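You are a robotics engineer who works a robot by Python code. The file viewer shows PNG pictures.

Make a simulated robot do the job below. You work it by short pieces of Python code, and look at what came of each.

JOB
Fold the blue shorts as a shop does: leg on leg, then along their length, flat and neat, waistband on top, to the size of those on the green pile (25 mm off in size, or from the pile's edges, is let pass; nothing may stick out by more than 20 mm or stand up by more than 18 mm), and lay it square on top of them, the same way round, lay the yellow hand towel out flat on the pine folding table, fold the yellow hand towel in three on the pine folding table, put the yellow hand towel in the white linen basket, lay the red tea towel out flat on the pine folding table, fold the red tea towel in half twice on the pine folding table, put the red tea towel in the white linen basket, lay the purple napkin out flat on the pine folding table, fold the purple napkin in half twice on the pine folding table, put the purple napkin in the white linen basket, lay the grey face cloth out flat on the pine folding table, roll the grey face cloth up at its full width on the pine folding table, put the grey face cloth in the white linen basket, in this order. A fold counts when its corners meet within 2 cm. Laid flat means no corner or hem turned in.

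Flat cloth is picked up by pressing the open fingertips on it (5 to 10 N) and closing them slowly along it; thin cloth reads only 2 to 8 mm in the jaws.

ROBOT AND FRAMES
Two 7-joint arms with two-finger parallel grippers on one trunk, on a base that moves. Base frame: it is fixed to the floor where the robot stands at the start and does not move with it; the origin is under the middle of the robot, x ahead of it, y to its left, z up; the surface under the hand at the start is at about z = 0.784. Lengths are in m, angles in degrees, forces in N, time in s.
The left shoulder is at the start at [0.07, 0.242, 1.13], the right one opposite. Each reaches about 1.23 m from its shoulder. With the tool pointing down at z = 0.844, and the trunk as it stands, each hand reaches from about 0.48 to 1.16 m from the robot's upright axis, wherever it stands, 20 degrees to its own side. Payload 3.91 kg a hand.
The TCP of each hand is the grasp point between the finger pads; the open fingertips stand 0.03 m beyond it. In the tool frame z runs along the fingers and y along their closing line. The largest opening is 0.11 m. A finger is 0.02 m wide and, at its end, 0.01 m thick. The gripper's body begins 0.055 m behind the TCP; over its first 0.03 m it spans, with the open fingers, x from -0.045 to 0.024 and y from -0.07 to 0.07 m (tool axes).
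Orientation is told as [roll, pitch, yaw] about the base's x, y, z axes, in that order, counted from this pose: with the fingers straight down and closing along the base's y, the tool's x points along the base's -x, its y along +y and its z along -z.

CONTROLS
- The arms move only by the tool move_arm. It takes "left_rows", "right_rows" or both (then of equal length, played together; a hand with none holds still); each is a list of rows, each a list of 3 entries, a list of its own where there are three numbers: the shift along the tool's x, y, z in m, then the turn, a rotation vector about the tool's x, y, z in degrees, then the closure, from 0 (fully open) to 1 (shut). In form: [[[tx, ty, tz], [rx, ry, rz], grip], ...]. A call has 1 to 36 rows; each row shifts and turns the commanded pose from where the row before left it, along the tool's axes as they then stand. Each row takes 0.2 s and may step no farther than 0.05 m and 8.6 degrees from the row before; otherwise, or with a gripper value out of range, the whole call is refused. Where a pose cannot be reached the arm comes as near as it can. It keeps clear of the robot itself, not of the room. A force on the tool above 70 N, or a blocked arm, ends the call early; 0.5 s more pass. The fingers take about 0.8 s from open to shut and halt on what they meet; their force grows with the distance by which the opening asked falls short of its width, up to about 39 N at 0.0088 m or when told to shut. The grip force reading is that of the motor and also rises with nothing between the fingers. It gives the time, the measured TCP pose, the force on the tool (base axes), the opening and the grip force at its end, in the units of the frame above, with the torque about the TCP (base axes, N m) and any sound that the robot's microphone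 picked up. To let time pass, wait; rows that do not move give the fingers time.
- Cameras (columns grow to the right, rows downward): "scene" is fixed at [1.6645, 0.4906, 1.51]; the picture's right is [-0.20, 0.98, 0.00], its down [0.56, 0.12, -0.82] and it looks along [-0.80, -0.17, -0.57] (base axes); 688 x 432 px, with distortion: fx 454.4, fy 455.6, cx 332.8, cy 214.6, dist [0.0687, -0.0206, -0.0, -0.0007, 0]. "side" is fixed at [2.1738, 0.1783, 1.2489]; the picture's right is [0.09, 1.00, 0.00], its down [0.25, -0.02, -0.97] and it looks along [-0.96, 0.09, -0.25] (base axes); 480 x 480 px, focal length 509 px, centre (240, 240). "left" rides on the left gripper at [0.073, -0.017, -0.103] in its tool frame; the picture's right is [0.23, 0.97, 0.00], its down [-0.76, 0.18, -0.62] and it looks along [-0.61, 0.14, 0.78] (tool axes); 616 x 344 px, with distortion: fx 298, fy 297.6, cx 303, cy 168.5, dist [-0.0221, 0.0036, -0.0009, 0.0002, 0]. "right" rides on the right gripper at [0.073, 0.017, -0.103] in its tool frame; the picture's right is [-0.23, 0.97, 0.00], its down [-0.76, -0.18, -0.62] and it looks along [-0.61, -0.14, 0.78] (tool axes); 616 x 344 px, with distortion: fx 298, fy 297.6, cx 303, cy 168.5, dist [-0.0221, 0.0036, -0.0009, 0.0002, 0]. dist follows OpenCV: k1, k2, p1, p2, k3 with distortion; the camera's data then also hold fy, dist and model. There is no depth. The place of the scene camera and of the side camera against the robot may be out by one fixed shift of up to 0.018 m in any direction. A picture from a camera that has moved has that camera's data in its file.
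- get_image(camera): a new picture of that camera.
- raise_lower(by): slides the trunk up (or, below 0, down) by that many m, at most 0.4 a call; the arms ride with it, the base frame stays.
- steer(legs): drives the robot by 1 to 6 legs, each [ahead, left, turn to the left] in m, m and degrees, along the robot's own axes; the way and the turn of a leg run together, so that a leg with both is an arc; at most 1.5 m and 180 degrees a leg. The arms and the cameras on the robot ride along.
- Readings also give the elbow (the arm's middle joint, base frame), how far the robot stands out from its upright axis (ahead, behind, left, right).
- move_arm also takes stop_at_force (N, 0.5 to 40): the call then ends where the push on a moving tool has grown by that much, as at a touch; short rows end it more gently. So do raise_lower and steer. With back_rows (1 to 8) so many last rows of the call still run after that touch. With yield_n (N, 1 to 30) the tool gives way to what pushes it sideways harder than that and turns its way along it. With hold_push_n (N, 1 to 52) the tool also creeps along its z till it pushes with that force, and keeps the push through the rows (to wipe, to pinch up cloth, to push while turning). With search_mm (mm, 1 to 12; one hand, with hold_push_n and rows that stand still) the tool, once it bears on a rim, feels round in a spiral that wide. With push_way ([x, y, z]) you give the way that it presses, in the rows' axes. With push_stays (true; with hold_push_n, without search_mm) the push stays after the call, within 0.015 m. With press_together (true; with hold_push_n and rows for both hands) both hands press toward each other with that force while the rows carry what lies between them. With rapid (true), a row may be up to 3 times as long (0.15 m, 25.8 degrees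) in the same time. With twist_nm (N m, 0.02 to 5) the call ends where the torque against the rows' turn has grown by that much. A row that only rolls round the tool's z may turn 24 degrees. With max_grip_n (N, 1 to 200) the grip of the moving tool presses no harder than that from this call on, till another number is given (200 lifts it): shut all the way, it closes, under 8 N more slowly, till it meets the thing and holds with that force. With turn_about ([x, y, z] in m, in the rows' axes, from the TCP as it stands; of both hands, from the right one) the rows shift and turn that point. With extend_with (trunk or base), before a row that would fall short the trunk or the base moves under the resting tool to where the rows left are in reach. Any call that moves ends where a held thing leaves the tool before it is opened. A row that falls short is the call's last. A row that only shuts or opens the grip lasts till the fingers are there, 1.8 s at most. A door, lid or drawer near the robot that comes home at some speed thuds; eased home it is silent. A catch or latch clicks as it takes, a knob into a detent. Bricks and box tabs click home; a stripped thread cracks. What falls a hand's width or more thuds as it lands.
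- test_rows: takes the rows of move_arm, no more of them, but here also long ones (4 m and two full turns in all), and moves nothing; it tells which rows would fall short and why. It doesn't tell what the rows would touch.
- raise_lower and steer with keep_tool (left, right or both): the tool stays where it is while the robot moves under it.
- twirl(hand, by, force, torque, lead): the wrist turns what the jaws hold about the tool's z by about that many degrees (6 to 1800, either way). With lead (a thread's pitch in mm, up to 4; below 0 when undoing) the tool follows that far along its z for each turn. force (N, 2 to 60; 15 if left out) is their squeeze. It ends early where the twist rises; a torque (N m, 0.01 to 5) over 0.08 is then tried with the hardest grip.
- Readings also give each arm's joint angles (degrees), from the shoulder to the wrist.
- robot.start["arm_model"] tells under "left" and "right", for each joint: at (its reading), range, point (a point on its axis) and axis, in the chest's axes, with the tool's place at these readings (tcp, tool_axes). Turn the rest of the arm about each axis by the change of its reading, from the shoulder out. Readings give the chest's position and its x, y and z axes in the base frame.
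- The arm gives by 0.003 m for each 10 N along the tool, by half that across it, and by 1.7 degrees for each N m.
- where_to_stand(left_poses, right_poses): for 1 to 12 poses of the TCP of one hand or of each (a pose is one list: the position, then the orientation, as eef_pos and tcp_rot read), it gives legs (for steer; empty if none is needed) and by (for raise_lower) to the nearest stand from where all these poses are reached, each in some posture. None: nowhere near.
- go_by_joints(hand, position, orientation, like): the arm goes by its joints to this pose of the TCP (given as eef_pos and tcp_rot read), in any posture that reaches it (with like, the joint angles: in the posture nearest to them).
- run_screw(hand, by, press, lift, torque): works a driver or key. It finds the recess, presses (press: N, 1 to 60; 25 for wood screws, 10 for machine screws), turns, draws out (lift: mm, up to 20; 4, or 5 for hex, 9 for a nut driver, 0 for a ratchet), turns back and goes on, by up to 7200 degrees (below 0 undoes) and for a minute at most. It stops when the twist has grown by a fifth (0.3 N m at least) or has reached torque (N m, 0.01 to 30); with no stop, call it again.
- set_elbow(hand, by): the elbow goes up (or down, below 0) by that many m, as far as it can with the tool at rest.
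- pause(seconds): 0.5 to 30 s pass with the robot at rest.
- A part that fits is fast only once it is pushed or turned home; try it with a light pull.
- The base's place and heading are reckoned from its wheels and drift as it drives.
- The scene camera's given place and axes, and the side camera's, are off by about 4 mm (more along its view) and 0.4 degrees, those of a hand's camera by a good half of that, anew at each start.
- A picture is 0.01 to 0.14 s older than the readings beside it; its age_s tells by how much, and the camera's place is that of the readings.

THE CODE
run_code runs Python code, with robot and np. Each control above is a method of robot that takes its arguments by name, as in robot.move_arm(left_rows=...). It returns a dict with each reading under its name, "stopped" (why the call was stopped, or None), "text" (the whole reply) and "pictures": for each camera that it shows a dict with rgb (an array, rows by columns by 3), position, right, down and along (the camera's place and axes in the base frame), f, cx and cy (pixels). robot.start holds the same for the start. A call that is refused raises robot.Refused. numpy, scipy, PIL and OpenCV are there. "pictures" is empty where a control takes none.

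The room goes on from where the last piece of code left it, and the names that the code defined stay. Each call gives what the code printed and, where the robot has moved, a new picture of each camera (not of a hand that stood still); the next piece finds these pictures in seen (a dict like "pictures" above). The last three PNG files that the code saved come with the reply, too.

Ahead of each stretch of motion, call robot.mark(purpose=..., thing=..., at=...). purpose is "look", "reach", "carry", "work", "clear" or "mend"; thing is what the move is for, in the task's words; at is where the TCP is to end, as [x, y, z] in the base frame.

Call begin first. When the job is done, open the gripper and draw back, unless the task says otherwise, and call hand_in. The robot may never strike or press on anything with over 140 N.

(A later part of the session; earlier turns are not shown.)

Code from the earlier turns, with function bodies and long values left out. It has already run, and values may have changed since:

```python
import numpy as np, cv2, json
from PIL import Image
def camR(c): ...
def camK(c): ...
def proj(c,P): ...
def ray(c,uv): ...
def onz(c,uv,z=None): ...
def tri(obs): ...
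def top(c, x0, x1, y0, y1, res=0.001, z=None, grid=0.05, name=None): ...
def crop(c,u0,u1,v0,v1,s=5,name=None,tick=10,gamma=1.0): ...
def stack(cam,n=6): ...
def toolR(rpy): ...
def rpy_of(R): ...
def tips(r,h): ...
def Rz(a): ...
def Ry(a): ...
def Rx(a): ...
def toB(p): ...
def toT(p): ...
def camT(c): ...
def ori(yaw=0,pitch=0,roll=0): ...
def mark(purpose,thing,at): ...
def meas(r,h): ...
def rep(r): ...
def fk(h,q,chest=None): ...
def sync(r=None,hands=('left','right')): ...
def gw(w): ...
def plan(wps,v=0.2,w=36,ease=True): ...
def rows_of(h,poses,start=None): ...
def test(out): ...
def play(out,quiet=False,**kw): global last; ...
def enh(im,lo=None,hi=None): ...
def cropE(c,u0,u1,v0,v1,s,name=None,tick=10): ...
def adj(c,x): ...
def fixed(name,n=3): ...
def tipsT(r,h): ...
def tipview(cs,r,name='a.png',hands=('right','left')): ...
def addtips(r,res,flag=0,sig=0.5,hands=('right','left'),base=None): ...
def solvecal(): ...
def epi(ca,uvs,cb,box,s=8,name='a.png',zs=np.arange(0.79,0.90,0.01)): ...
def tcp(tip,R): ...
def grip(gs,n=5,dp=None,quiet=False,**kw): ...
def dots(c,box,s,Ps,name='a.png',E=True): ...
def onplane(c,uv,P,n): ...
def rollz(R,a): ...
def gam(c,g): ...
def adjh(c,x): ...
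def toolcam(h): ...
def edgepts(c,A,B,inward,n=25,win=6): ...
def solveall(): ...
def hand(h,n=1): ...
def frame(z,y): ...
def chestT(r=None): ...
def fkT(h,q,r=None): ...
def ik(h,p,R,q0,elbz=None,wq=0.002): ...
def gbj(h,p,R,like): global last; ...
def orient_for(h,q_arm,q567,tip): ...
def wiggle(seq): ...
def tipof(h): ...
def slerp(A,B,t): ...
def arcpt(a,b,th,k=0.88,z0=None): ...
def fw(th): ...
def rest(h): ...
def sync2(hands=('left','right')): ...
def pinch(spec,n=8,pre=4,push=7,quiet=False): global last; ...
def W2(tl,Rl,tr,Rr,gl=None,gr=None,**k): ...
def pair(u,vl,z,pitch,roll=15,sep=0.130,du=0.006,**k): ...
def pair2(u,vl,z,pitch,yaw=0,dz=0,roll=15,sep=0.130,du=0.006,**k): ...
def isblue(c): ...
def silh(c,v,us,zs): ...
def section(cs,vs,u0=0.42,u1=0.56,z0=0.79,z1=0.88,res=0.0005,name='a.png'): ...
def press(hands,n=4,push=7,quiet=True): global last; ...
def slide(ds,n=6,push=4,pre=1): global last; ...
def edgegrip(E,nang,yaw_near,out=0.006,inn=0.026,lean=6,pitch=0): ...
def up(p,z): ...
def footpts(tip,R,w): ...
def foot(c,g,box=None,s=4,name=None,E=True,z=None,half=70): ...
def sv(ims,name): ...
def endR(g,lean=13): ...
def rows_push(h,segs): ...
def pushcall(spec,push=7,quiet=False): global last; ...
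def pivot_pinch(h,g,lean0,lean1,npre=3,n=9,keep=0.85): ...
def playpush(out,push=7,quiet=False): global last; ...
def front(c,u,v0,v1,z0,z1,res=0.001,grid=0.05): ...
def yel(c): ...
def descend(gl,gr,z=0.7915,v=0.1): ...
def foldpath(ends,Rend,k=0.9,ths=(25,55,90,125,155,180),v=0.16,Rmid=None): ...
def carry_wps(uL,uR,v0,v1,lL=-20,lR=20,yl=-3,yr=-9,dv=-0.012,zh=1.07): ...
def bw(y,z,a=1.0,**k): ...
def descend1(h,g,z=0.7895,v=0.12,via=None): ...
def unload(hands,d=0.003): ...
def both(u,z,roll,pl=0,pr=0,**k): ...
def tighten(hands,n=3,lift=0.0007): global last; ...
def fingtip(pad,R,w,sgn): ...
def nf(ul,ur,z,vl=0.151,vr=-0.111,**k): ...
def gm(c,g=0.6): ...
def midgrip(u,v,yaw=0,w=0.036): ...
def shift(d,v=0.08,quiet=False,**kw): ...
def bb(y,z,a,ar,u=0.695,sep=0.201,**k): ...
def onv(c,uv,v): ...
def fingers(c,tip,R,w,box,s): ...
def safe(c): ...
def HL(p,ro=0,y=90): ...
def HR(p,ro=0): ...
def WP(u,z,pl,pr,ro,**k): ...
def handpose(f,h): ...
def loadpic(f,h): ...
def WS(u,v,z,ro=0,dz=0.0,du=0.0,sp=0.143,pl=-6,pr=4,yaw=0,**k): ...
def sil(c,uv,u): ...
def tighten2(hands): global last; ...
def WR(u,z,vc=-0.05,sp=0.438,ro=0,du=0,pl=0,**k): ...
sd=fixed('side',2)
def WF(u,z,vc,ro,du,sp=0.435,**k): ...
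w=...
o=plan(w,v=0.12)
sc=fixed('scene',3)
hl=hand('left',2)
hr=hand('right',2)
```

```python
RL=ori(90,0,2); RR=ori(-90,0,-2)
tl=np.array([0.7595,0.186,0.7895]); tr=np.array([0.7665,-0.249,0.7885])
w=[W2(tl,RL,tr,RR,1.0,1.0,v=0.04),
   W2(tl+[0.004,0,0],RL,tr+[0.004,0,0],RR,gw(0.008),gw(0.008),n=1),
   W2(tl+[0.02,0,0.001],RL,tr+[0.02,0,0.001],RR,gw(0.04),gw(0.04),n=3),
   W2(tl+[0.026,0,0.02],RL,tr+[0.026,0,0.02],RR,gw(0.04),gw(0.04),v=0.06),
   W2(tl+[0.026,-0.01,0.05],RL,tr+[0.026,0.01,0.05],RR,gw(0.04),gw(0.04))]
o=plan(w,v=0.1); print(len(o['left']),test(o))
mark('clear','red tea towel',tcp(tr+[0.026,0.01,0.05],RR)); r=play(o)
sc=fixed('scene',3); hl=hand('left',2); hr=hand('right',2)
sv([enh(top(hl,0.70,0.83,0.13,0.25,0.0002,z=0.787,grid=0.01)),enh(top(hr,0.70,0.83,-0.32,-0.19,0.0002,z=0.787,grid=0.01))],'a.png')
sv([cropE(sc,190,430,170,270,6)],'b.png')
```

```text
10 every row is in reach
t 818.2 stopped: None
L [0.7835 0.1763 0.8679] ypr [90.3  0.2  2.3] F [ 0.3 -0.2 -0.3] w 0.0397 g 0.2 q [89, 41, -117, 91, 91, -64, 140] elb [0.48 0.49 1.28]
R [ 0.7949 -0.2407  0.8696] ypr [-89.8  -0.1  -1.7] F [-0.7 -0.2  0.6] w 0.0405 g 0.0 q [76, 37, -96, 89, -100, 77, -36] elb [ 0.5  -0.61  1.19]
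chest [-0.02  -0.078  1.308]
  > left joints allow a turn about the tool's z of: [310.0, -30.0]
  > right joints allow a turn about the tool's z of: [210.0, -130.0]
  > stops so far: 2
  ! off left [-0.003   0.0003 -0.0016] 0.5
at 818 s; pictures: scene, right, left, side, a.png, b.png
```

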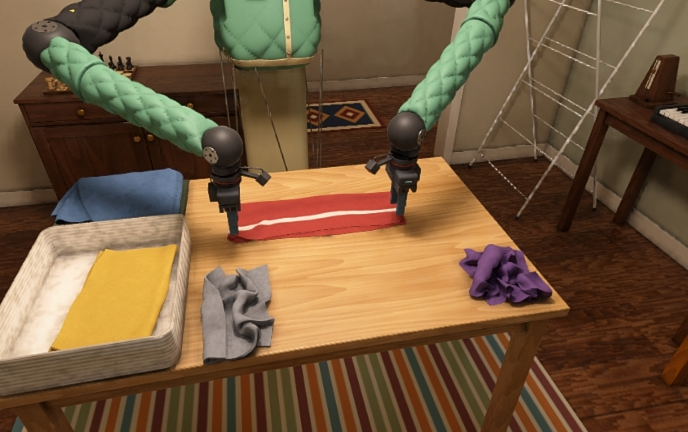

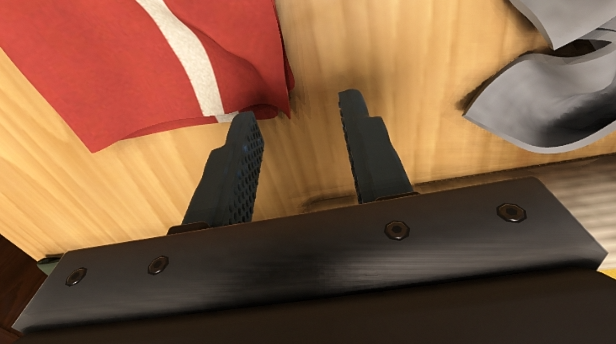

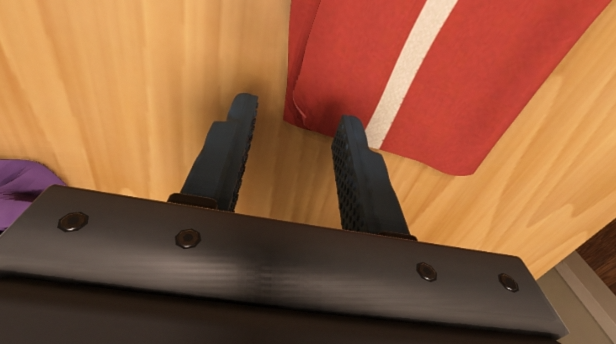

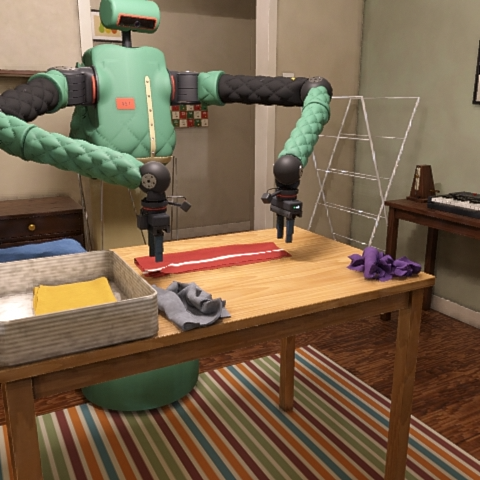

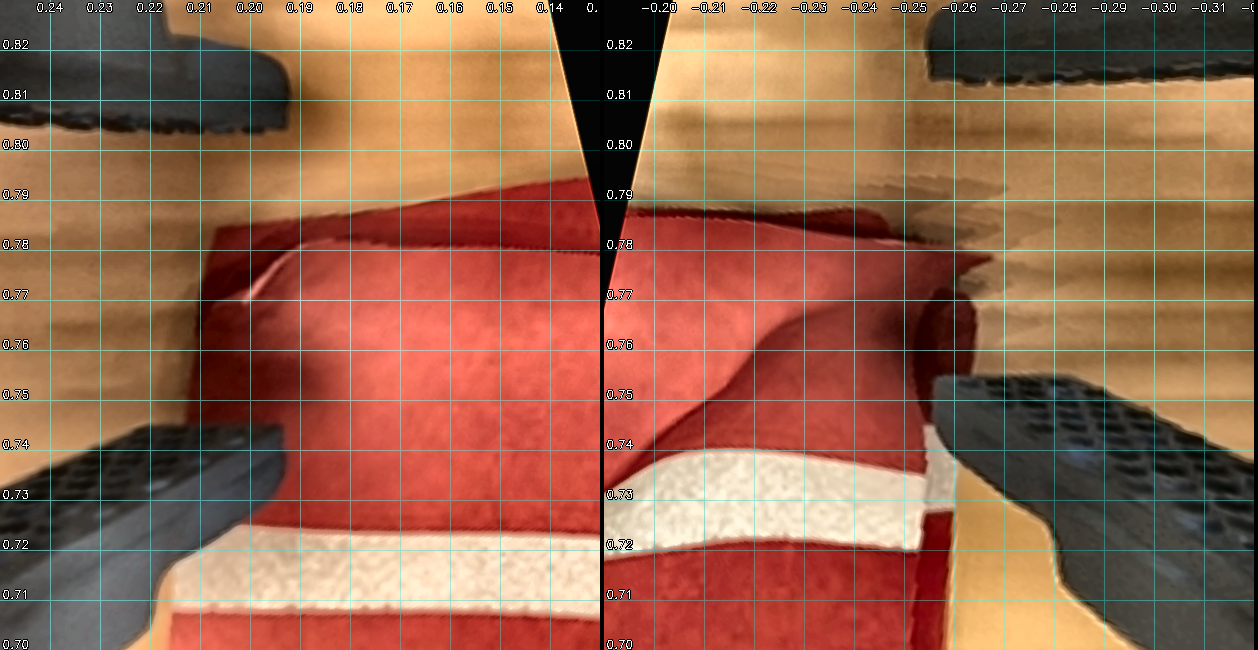

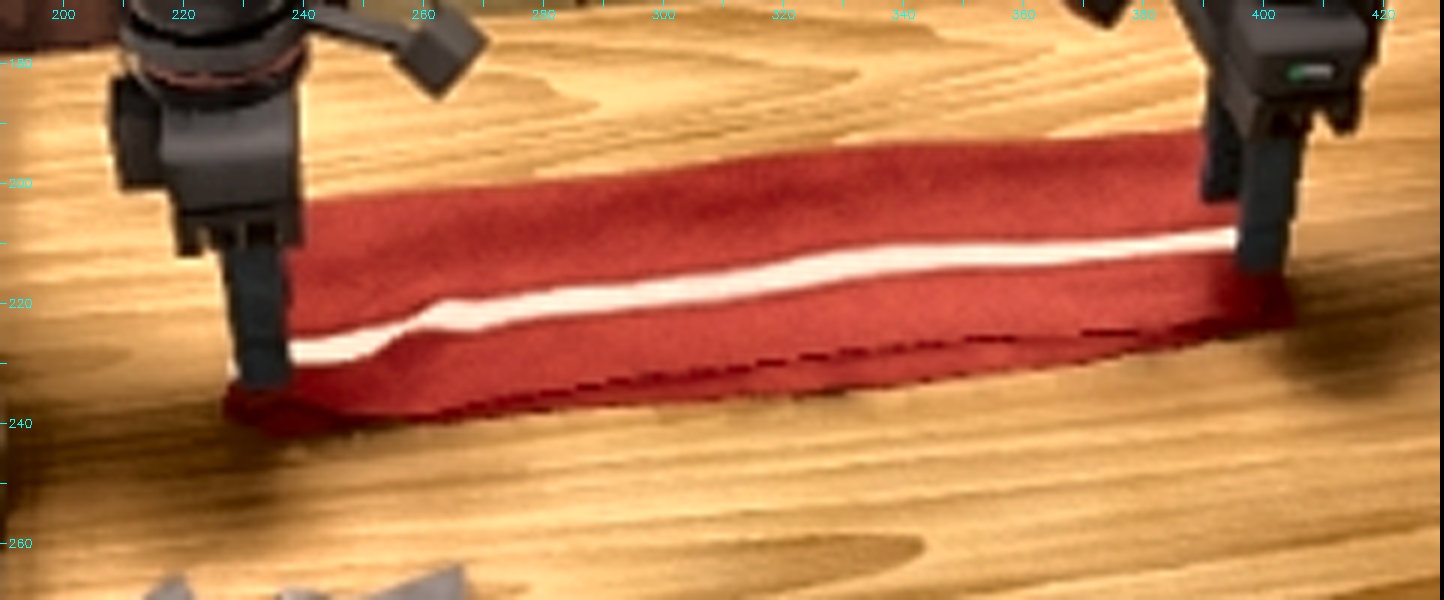

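```python
hr=hand('right',5); hl=hand('left',5); sd=fixed('side',6); sc=fixed('scene',6)
sv([cropE(hr,210,310,40,135,9,tick=10),cropE(hl,270,350,70,150,9,tick=10)],'a.png')
sv([cropE(sc,220,260,222,250,18),cropE(sd,135,175,255,283,18)],'b.png')
```

```text
at 818 s; pictures: a.png, b.png
```

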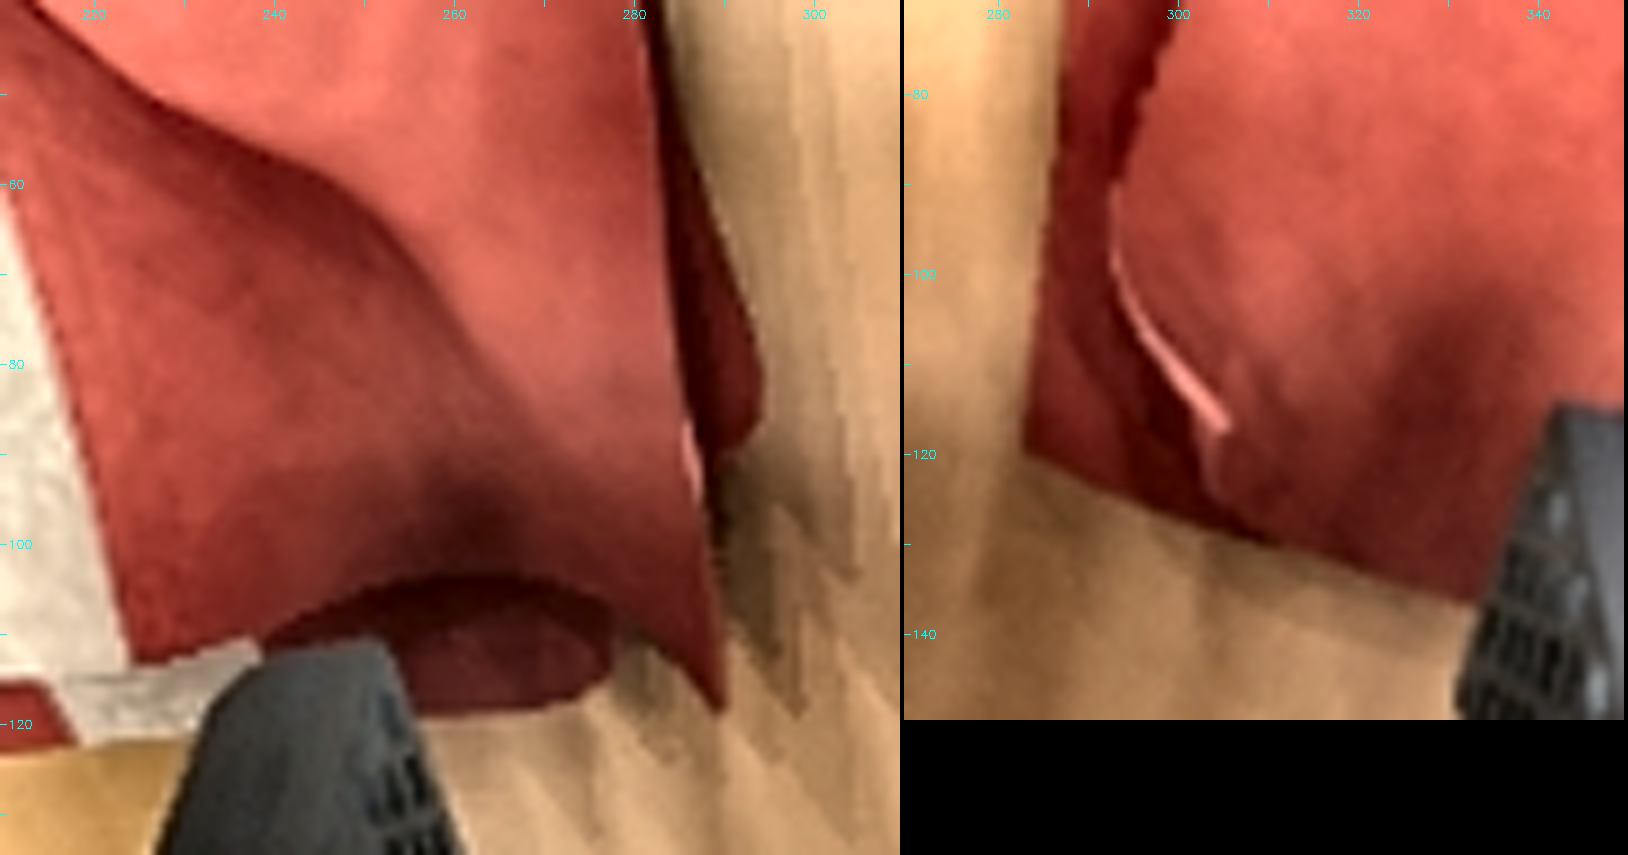

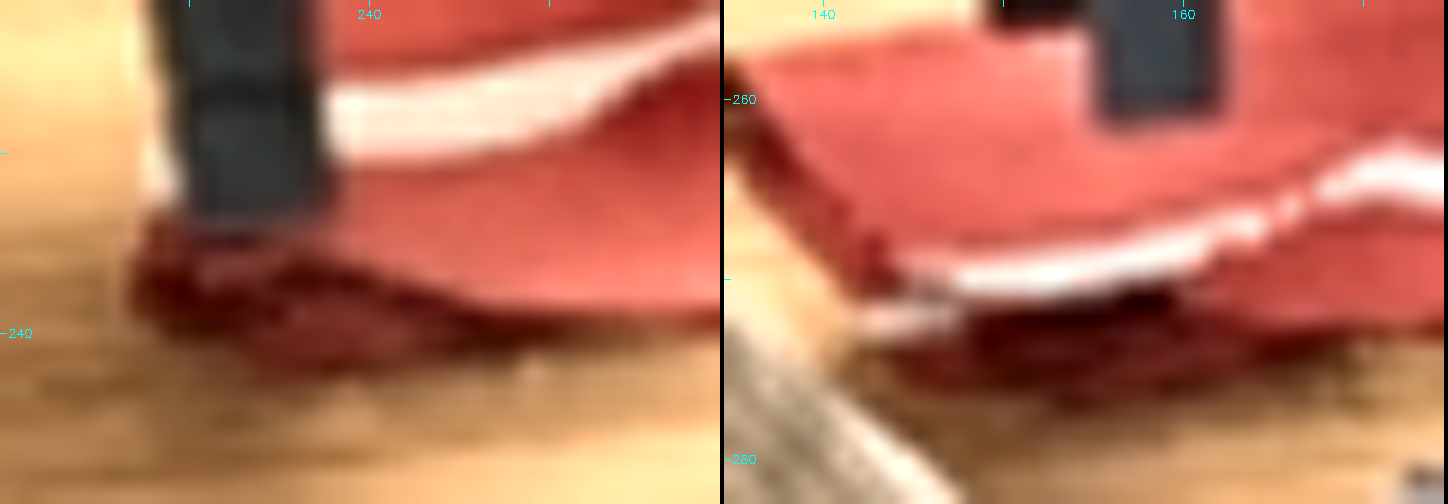

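```python
sv([enh(top(hr,0.58,0.82,-0.30,-0.16,0.0003,z=0.787,grid=0.02)),enh(top(hl,0.58,0.82,0.10,0.25,0.0003,z=0.787,grid=0.02))],'a.png')
for nm,obs in dict(nr=[(hr,(92,153)),(sd,(134.5,258))],nl=[(hl,(470,174))]).items():
    if len(obs)>1: print(nm,tri([(c,np.array(uv,float)) for c,uv in obs]))
for (yl,yr,ul,ur,pl,pr) in ((0,-180,0.635,0.76,0,0),(0,-180,0.635,0.76,-2,-2),(-180,0,0.76,0.635,0,0),(-170,0,0.76,0.635,-2,-2)):
    RL=ori(yl,pl,0); RR=ori(yr,pr,0)
    w=[W2([0.70,0.05,0.90],ori(yl/2+45,0,0),[0.75,-0.26,0.90],ori(yr/2-45,0,0)),W2([ul,-0.245,0.85],RL,[ur,-0.245,0.85],RR),W2([ul,-0.245,0.79],RL,[ur,-0.245,0.79],RR),W2([ul,-0.03,0.99],RL,[ur,-0.03,0.99],RR),W2([ul,0.19,0.79],RL,[ur,0.19,0.79],RR)]
    o=plan(w,v=0.25,w=41); print((yl,yr,ul,ur,pl,pr),len(o['left']),test(o)[:700]); print()
```

```text
nr (array([ 0.63423639, -0.25669893,  0.79963225]), [[0.7, -2.0], [-0.4, -0.4]])
(0, -180, 0.635, 0.76, 0, 0) 36 every row is in reach

(0, -180, 0.635, 0.76, -2, -2) 36 every row is in reach

(-180, 0, 0.76, 0.635, 0, 0) 67 every row is in reach

(-170, 0, 0.76, 0.635, -2, -2) 65 every row is in reach
at 818 s; pictures: scene, side, a.png
```

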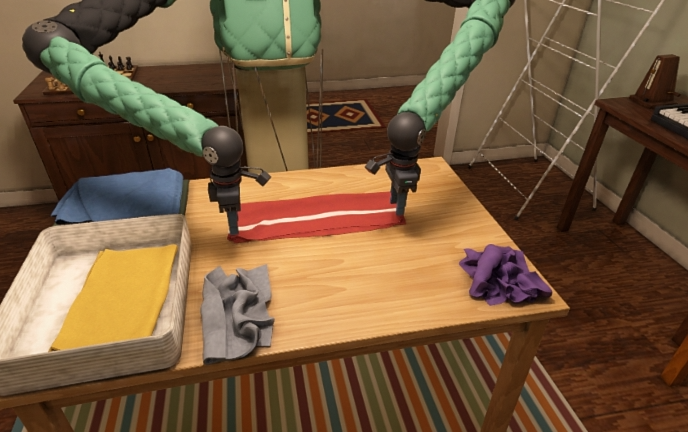

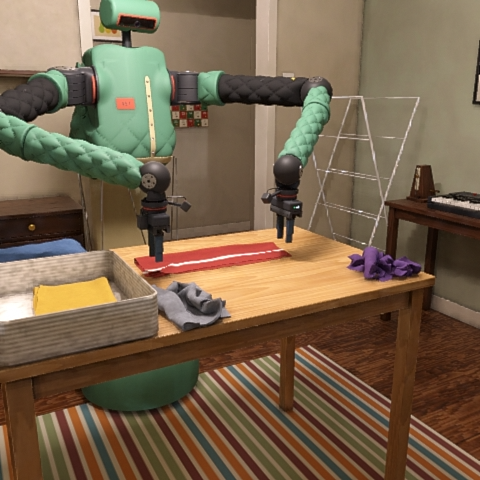

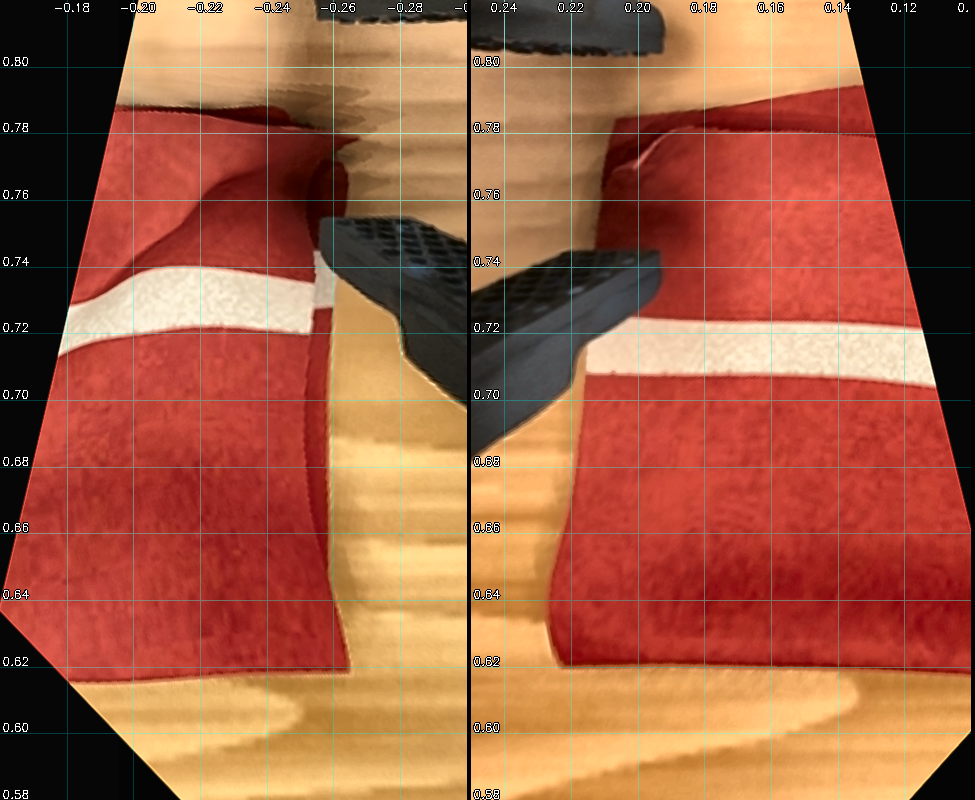

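```python
S=fixed('scene',4); Lc=hand('left',2); Rc=hand('right',2)
Image.fromarray(S['rgb']).resize((1376,864),Image.BICUBIC).save('a.png')
sv([Lc['rgb'],Rc['rgb']],'b.png')
top(S,0.45,1.15,-0.70,0.48,res=0.001,name='c.png');
```

```text
at 818 s; pictures: a.png, b.png, c.png
```

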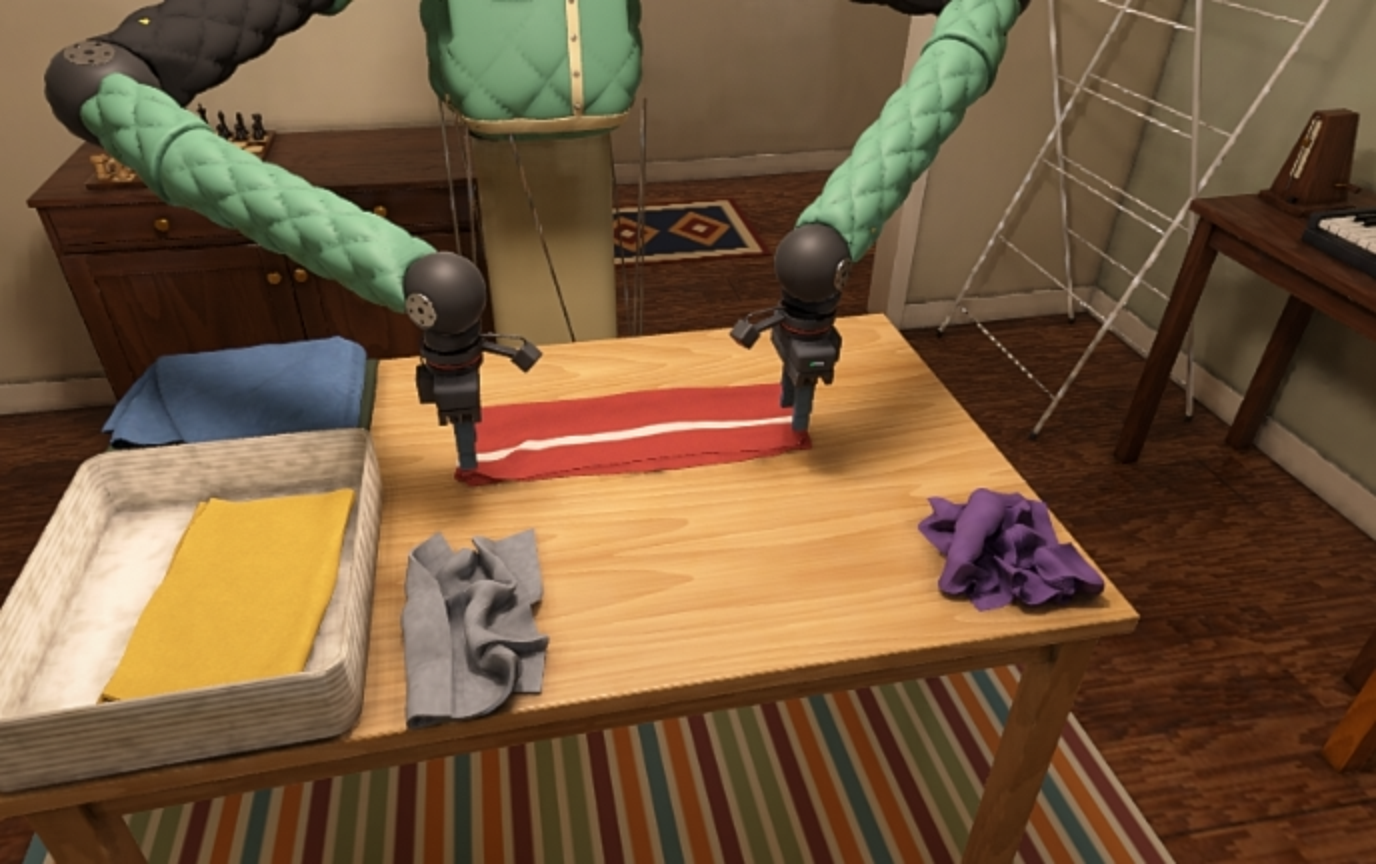

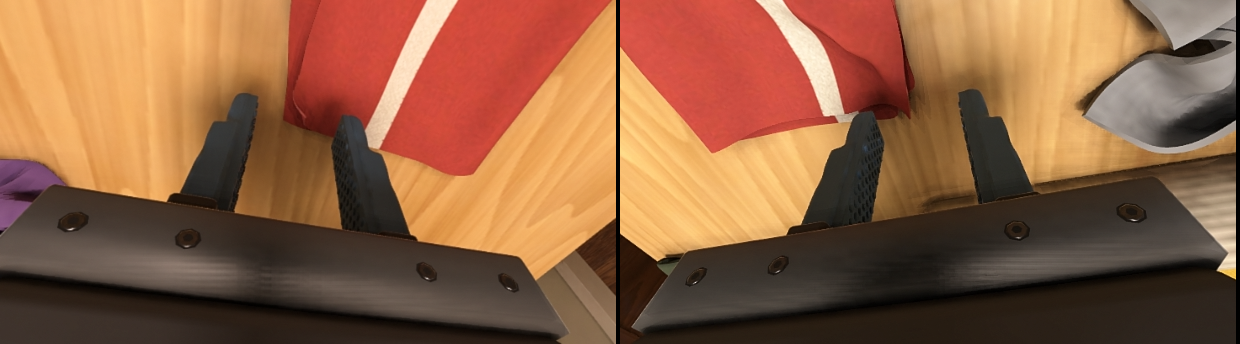

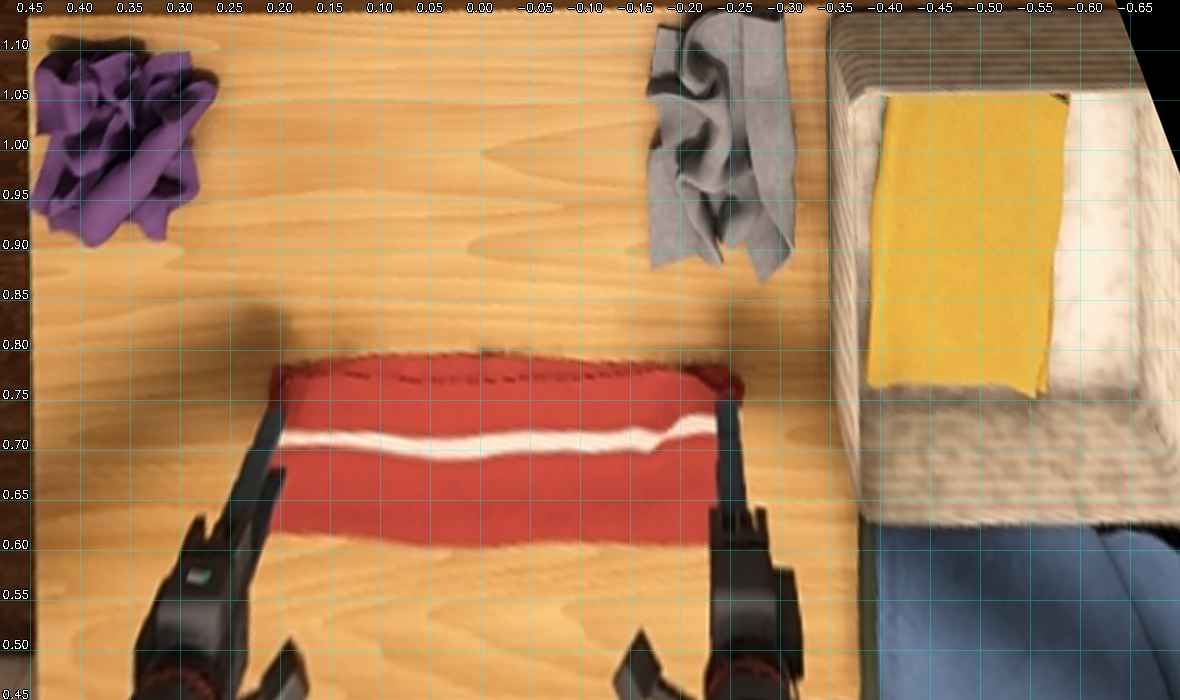

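```python
Lc=hand('left',4); Rc=hand('right',4)
a=cropE(Lc,260,500,30,200,4); b=cropE(Rc,70,320,20,190,4)
sv([a,b],'a.png')
a=top(Lc,0.60,0.83,0.12,0.26,res=0.0003,z=0.786,grid=0.02); b=top(Rc,0.60,0.83,-0.31,-0.15,res=0.0003,z=0.786,grid=0.02)
sv([enh(a),enh(b)],'b.png')
sv([cropE(S,370,425,180,235,10),cropE(S,215,290,195,255,10)],'c.png')
```

```text
at 818 s; pictures: a.png, b.png, c.png
```

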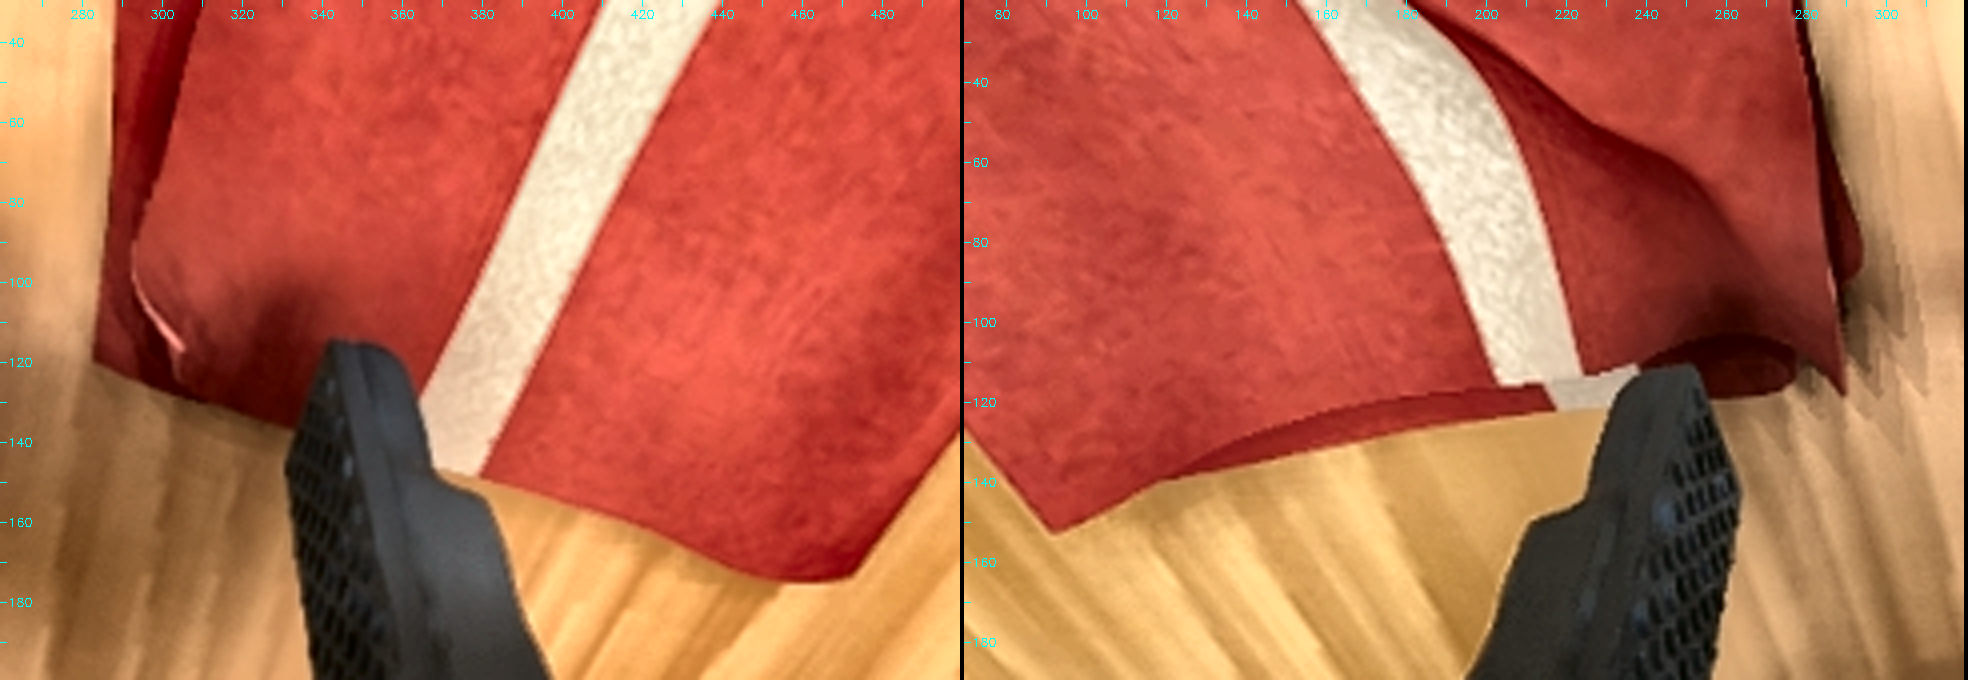

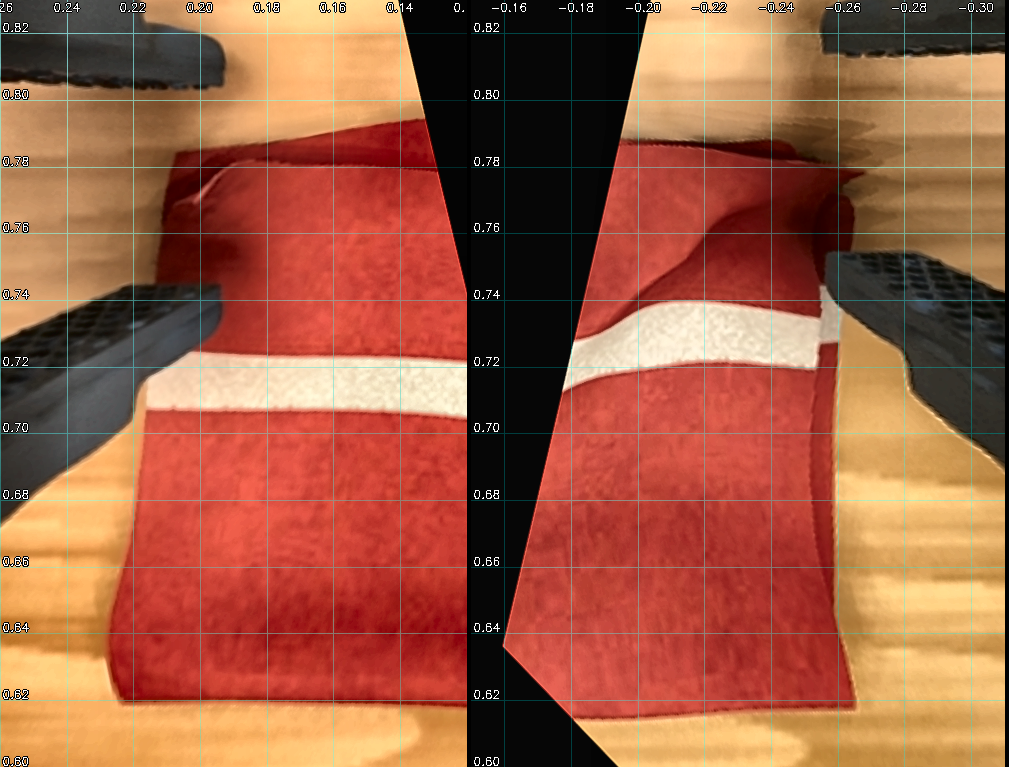

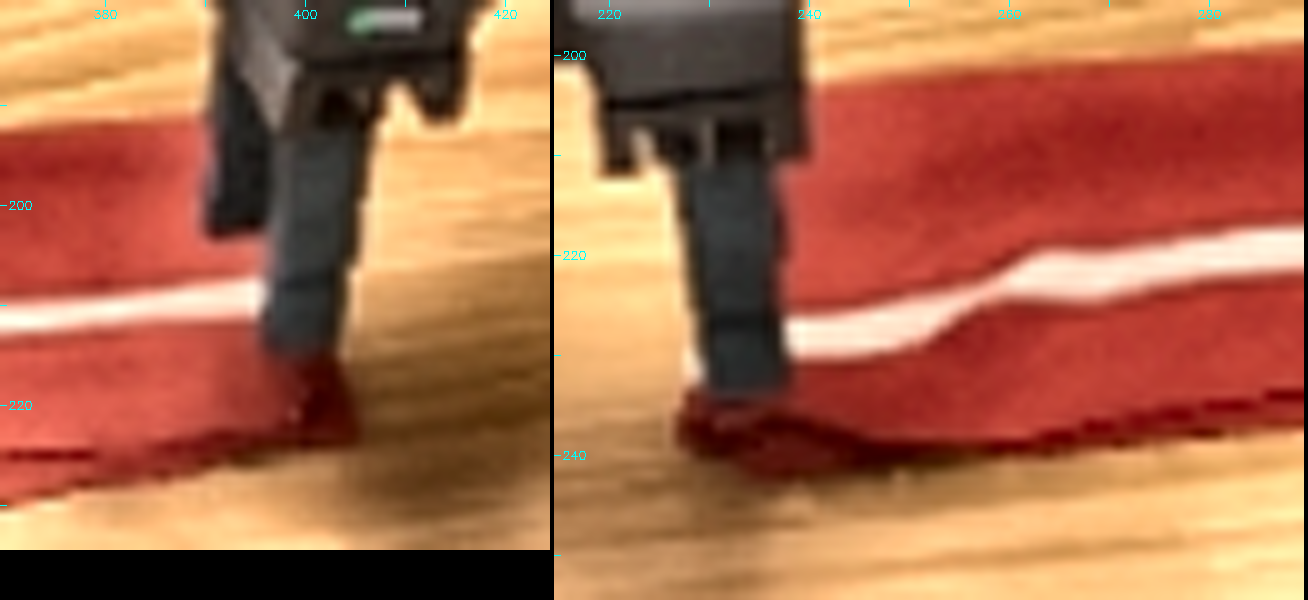

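```python
sync2()
RL=ori(90,0,0); RRf=ori(-180,0,0)
mark('work','red tea towel',tcp([0.746,0.198,0.79],RL))
o=plan([{'left':(tcp([0.752,0.195,0.815],RL),RL,1.0),'n':4},{'left':(tcp([0.746,0.198,0.789],RL),RL,1.0),'v':0.05}],v=0.1)
play(o,quiet=True)
press(['left'],n=3,push=3)
r=pushcall({'left':[(7,[0.018,0,0],gw(0.036)),(1,[0,0,0],None)]},push=3)
sync2(['left'])
```

```text
[('left', array([0.7478, 0.1982, 0.7873]), array([0.1, 0.6, 2.5]))]
t 823.0 stopped: None
L [0.7659 0.1979 0.8155] ypr [89.8  0.2 -0. ] F [-1.4  0.5  2.8] w 0.0354 g 0.0 q [86, 42, -119, 92, 86, -59, 141] elb [0.47 0.51 1.26]
R [ 0.7946 -0.2409  0.8695] ypr [-89.8  -0.1  -1.7] F [-0.3  0.6  0.4] w 0.0405 g 0.0 q [76, 37, -96, 89, -100, 77, -36] elb [ 0.5  -0.61  1.19]
chest [-0.021 -0.078  1.308]
  > left joints allow a turn about the tool's z of: [310.0, -30.0]
  > stops so far: 2
left tip [0.7659 0.1978 0.7855]
at 823 s; pictures: scene, left, side
```

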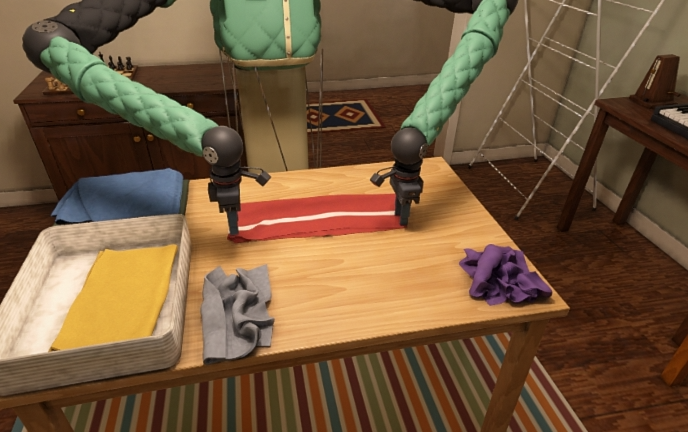

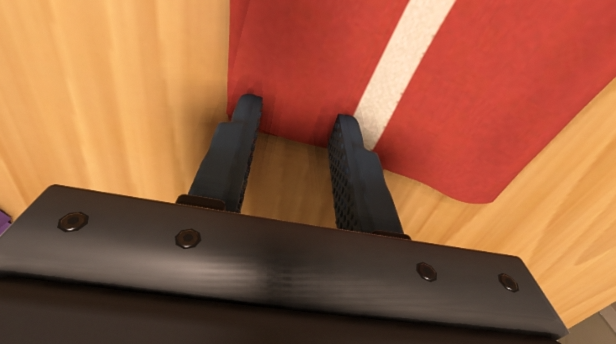

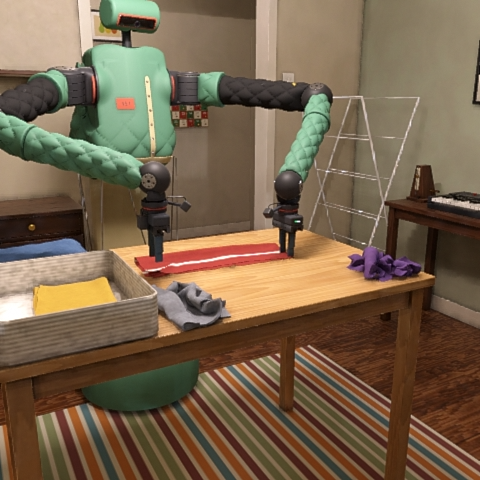

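```python
gl=edgegrip((0.640,-0.259),-90,0,out=0.003,inn=0.038,lean=1.5)
gr=edgegrip((0.757,-0.262),-90,-180,out=0.003,inn=0.038,lean=1.5)
print(gl['tip'],gl['yaw'],gr['tip'],gr['yaw'])
mark('reach','red tea towel',tcp(up(gl['tip'],0.79),gl['R']))
R1=ori(85,0,0)
o=plan([W2([0.765,0.195,0.83],ori(88,0,0),[0.79,-0.24,0.842],ori(-100,0,0),None,None,v=0.12),
        W2([0.67,-0.02,0.88],ori(30,0,0),[0.762,-0.243,0.84],ori(-172,0,0),gw(gl['w']),gw(gr['w'])),
        W2(up(gl['tip'],0.83),gl['R'],up(gr['tip'],0.83),gr['R'])],v=0.22,w=40)
print(test(o)[:400])
play(o)
S=fixed('scene',4); Lc=hand('left',3); Rc=hand('right',3)
sv([cropE(S,370,425,180,235,10),cropE(S,205,290,185,255,9)],'c.png')
a=top(Lc,0.60,0.83,-0.31,-0.15,res=0.0003,z=0.786,grid=0.02); b=top(Rc,0.60,0.83,-0.31,-0.15,res=0.0003,z=0.786,grid=0.02)
sv([enh(a),enh(b)],'b.png')
```

```text
[ 0.64   -0.2415  0.784 ] 0 [ 0.757  -0.2445  0.784 ] -180
every row is in reach
t 827.2 stopped: None
L [ 0.6436 -0.2407  0.8597] ypr [0.  0.1 1.9] F [0.1 0.1 0.4] w 0.0405 g 0.1 q [86, 7, -115, 93, 85, -67, 88] elb [0.59 0.21 1.26]
R [ 0.7564 -0.2471  0.8609] ypr [-1.798e+02 -1.000e-01 -1.400e+00] F [-0.2  0.5  0.5] w 0.0405 g 0.1 q [70, 40, -90, 95, -106, 77, 57] elb [ 0.46 -0.64  1.16]
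chest [-0.021 -0.079  1.311]
  > left joints allow a turn about the tool's z of: [260.0, -80.0]
  > right joints allow a turn about the tool's z of: [120.0, -170.0]
  > stops so far: 2
  ! off left [ 0.0036  0.0015 -0.0003] 0.4
at 827 s; pictures: scene, right, left, side, c.png, b.png
```

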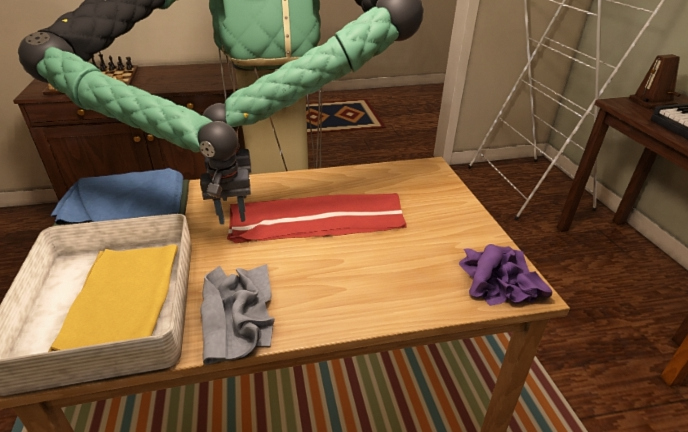

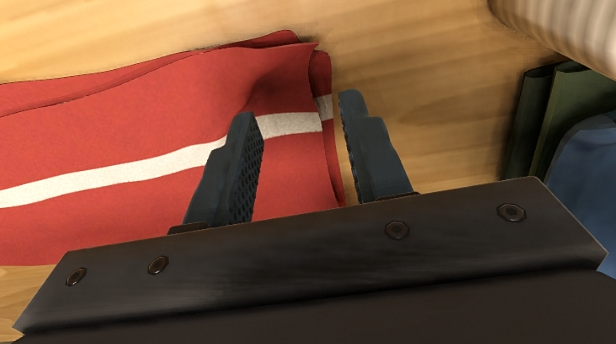

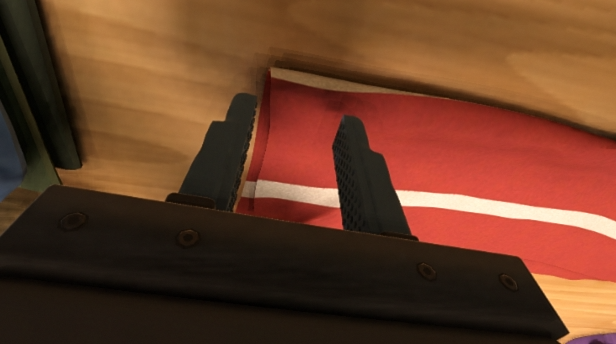

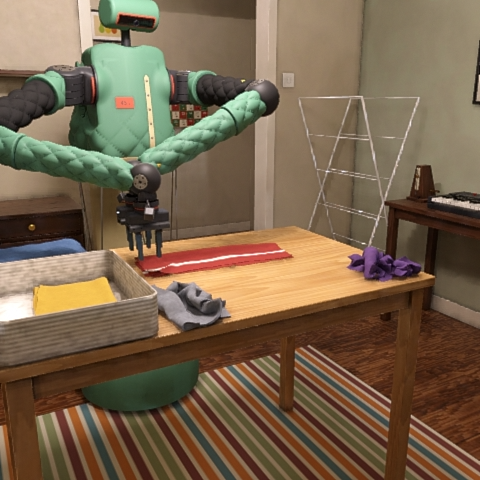

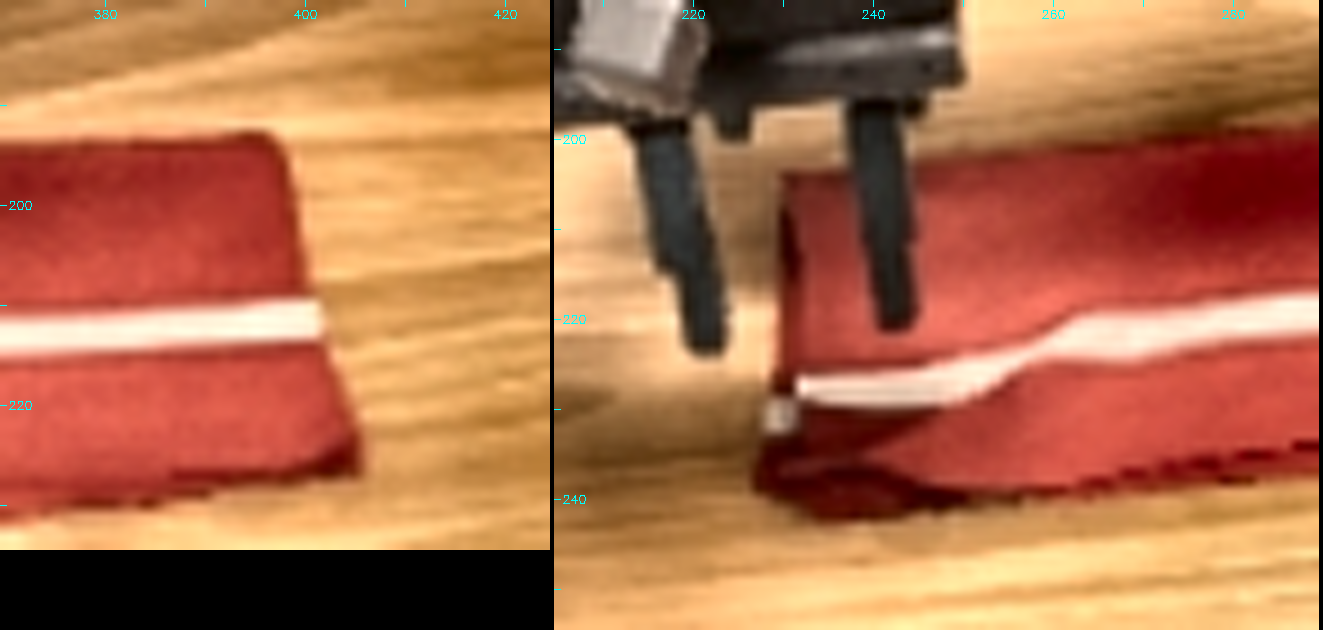

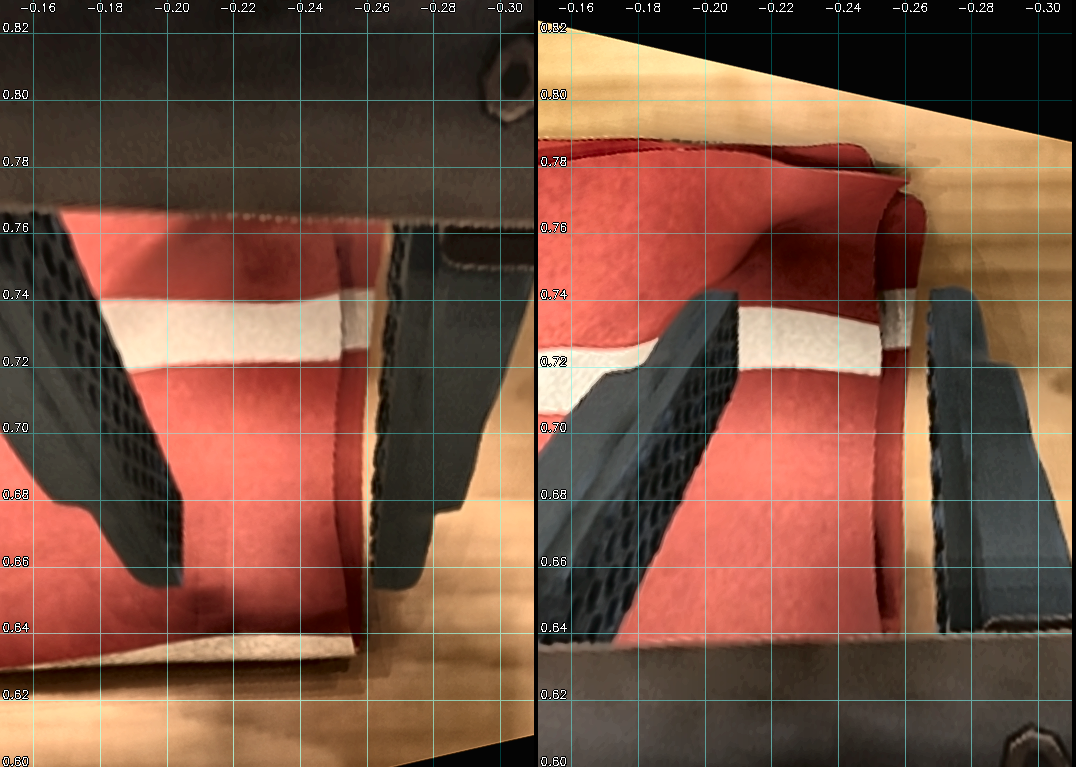

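```python
sync2()
gl=edgegrip((0.646,-0.258),-90,0,out=0.003,inn=0.038,lean=1.5)
gr=edgegrip((0.759,-0.262),-90,-180,out=0.003,inn=0.038,lean=1.5)
mark('reach','red tea towel',tcp(up(gl['tip'],0.786),gl['R']))
o=descend(gl,gr,z=0.789)
play(o,quiet=True)
press(['left','right'],n=3,push=8)
Lc=hand('left',2); Rc=hand('right',2)
sv([cropE(Lc,200,420,40,200,4),cropE(Rc,200,420,40,200,4)],'b.png')
```

```text
! off left [ 0.0016 -0.0021  0.0031] 0.2
[('left', array([ 0.6457, -0.2412,  0.788 ]), array([-0.4, -0.2,  0.1])), ('right', array([ 0.7591, -0.2437,  0.7863]), array([-3.3, -0.5, 10. ]))]
at 831 s; pictures: scene, right, left, side, b.png
```

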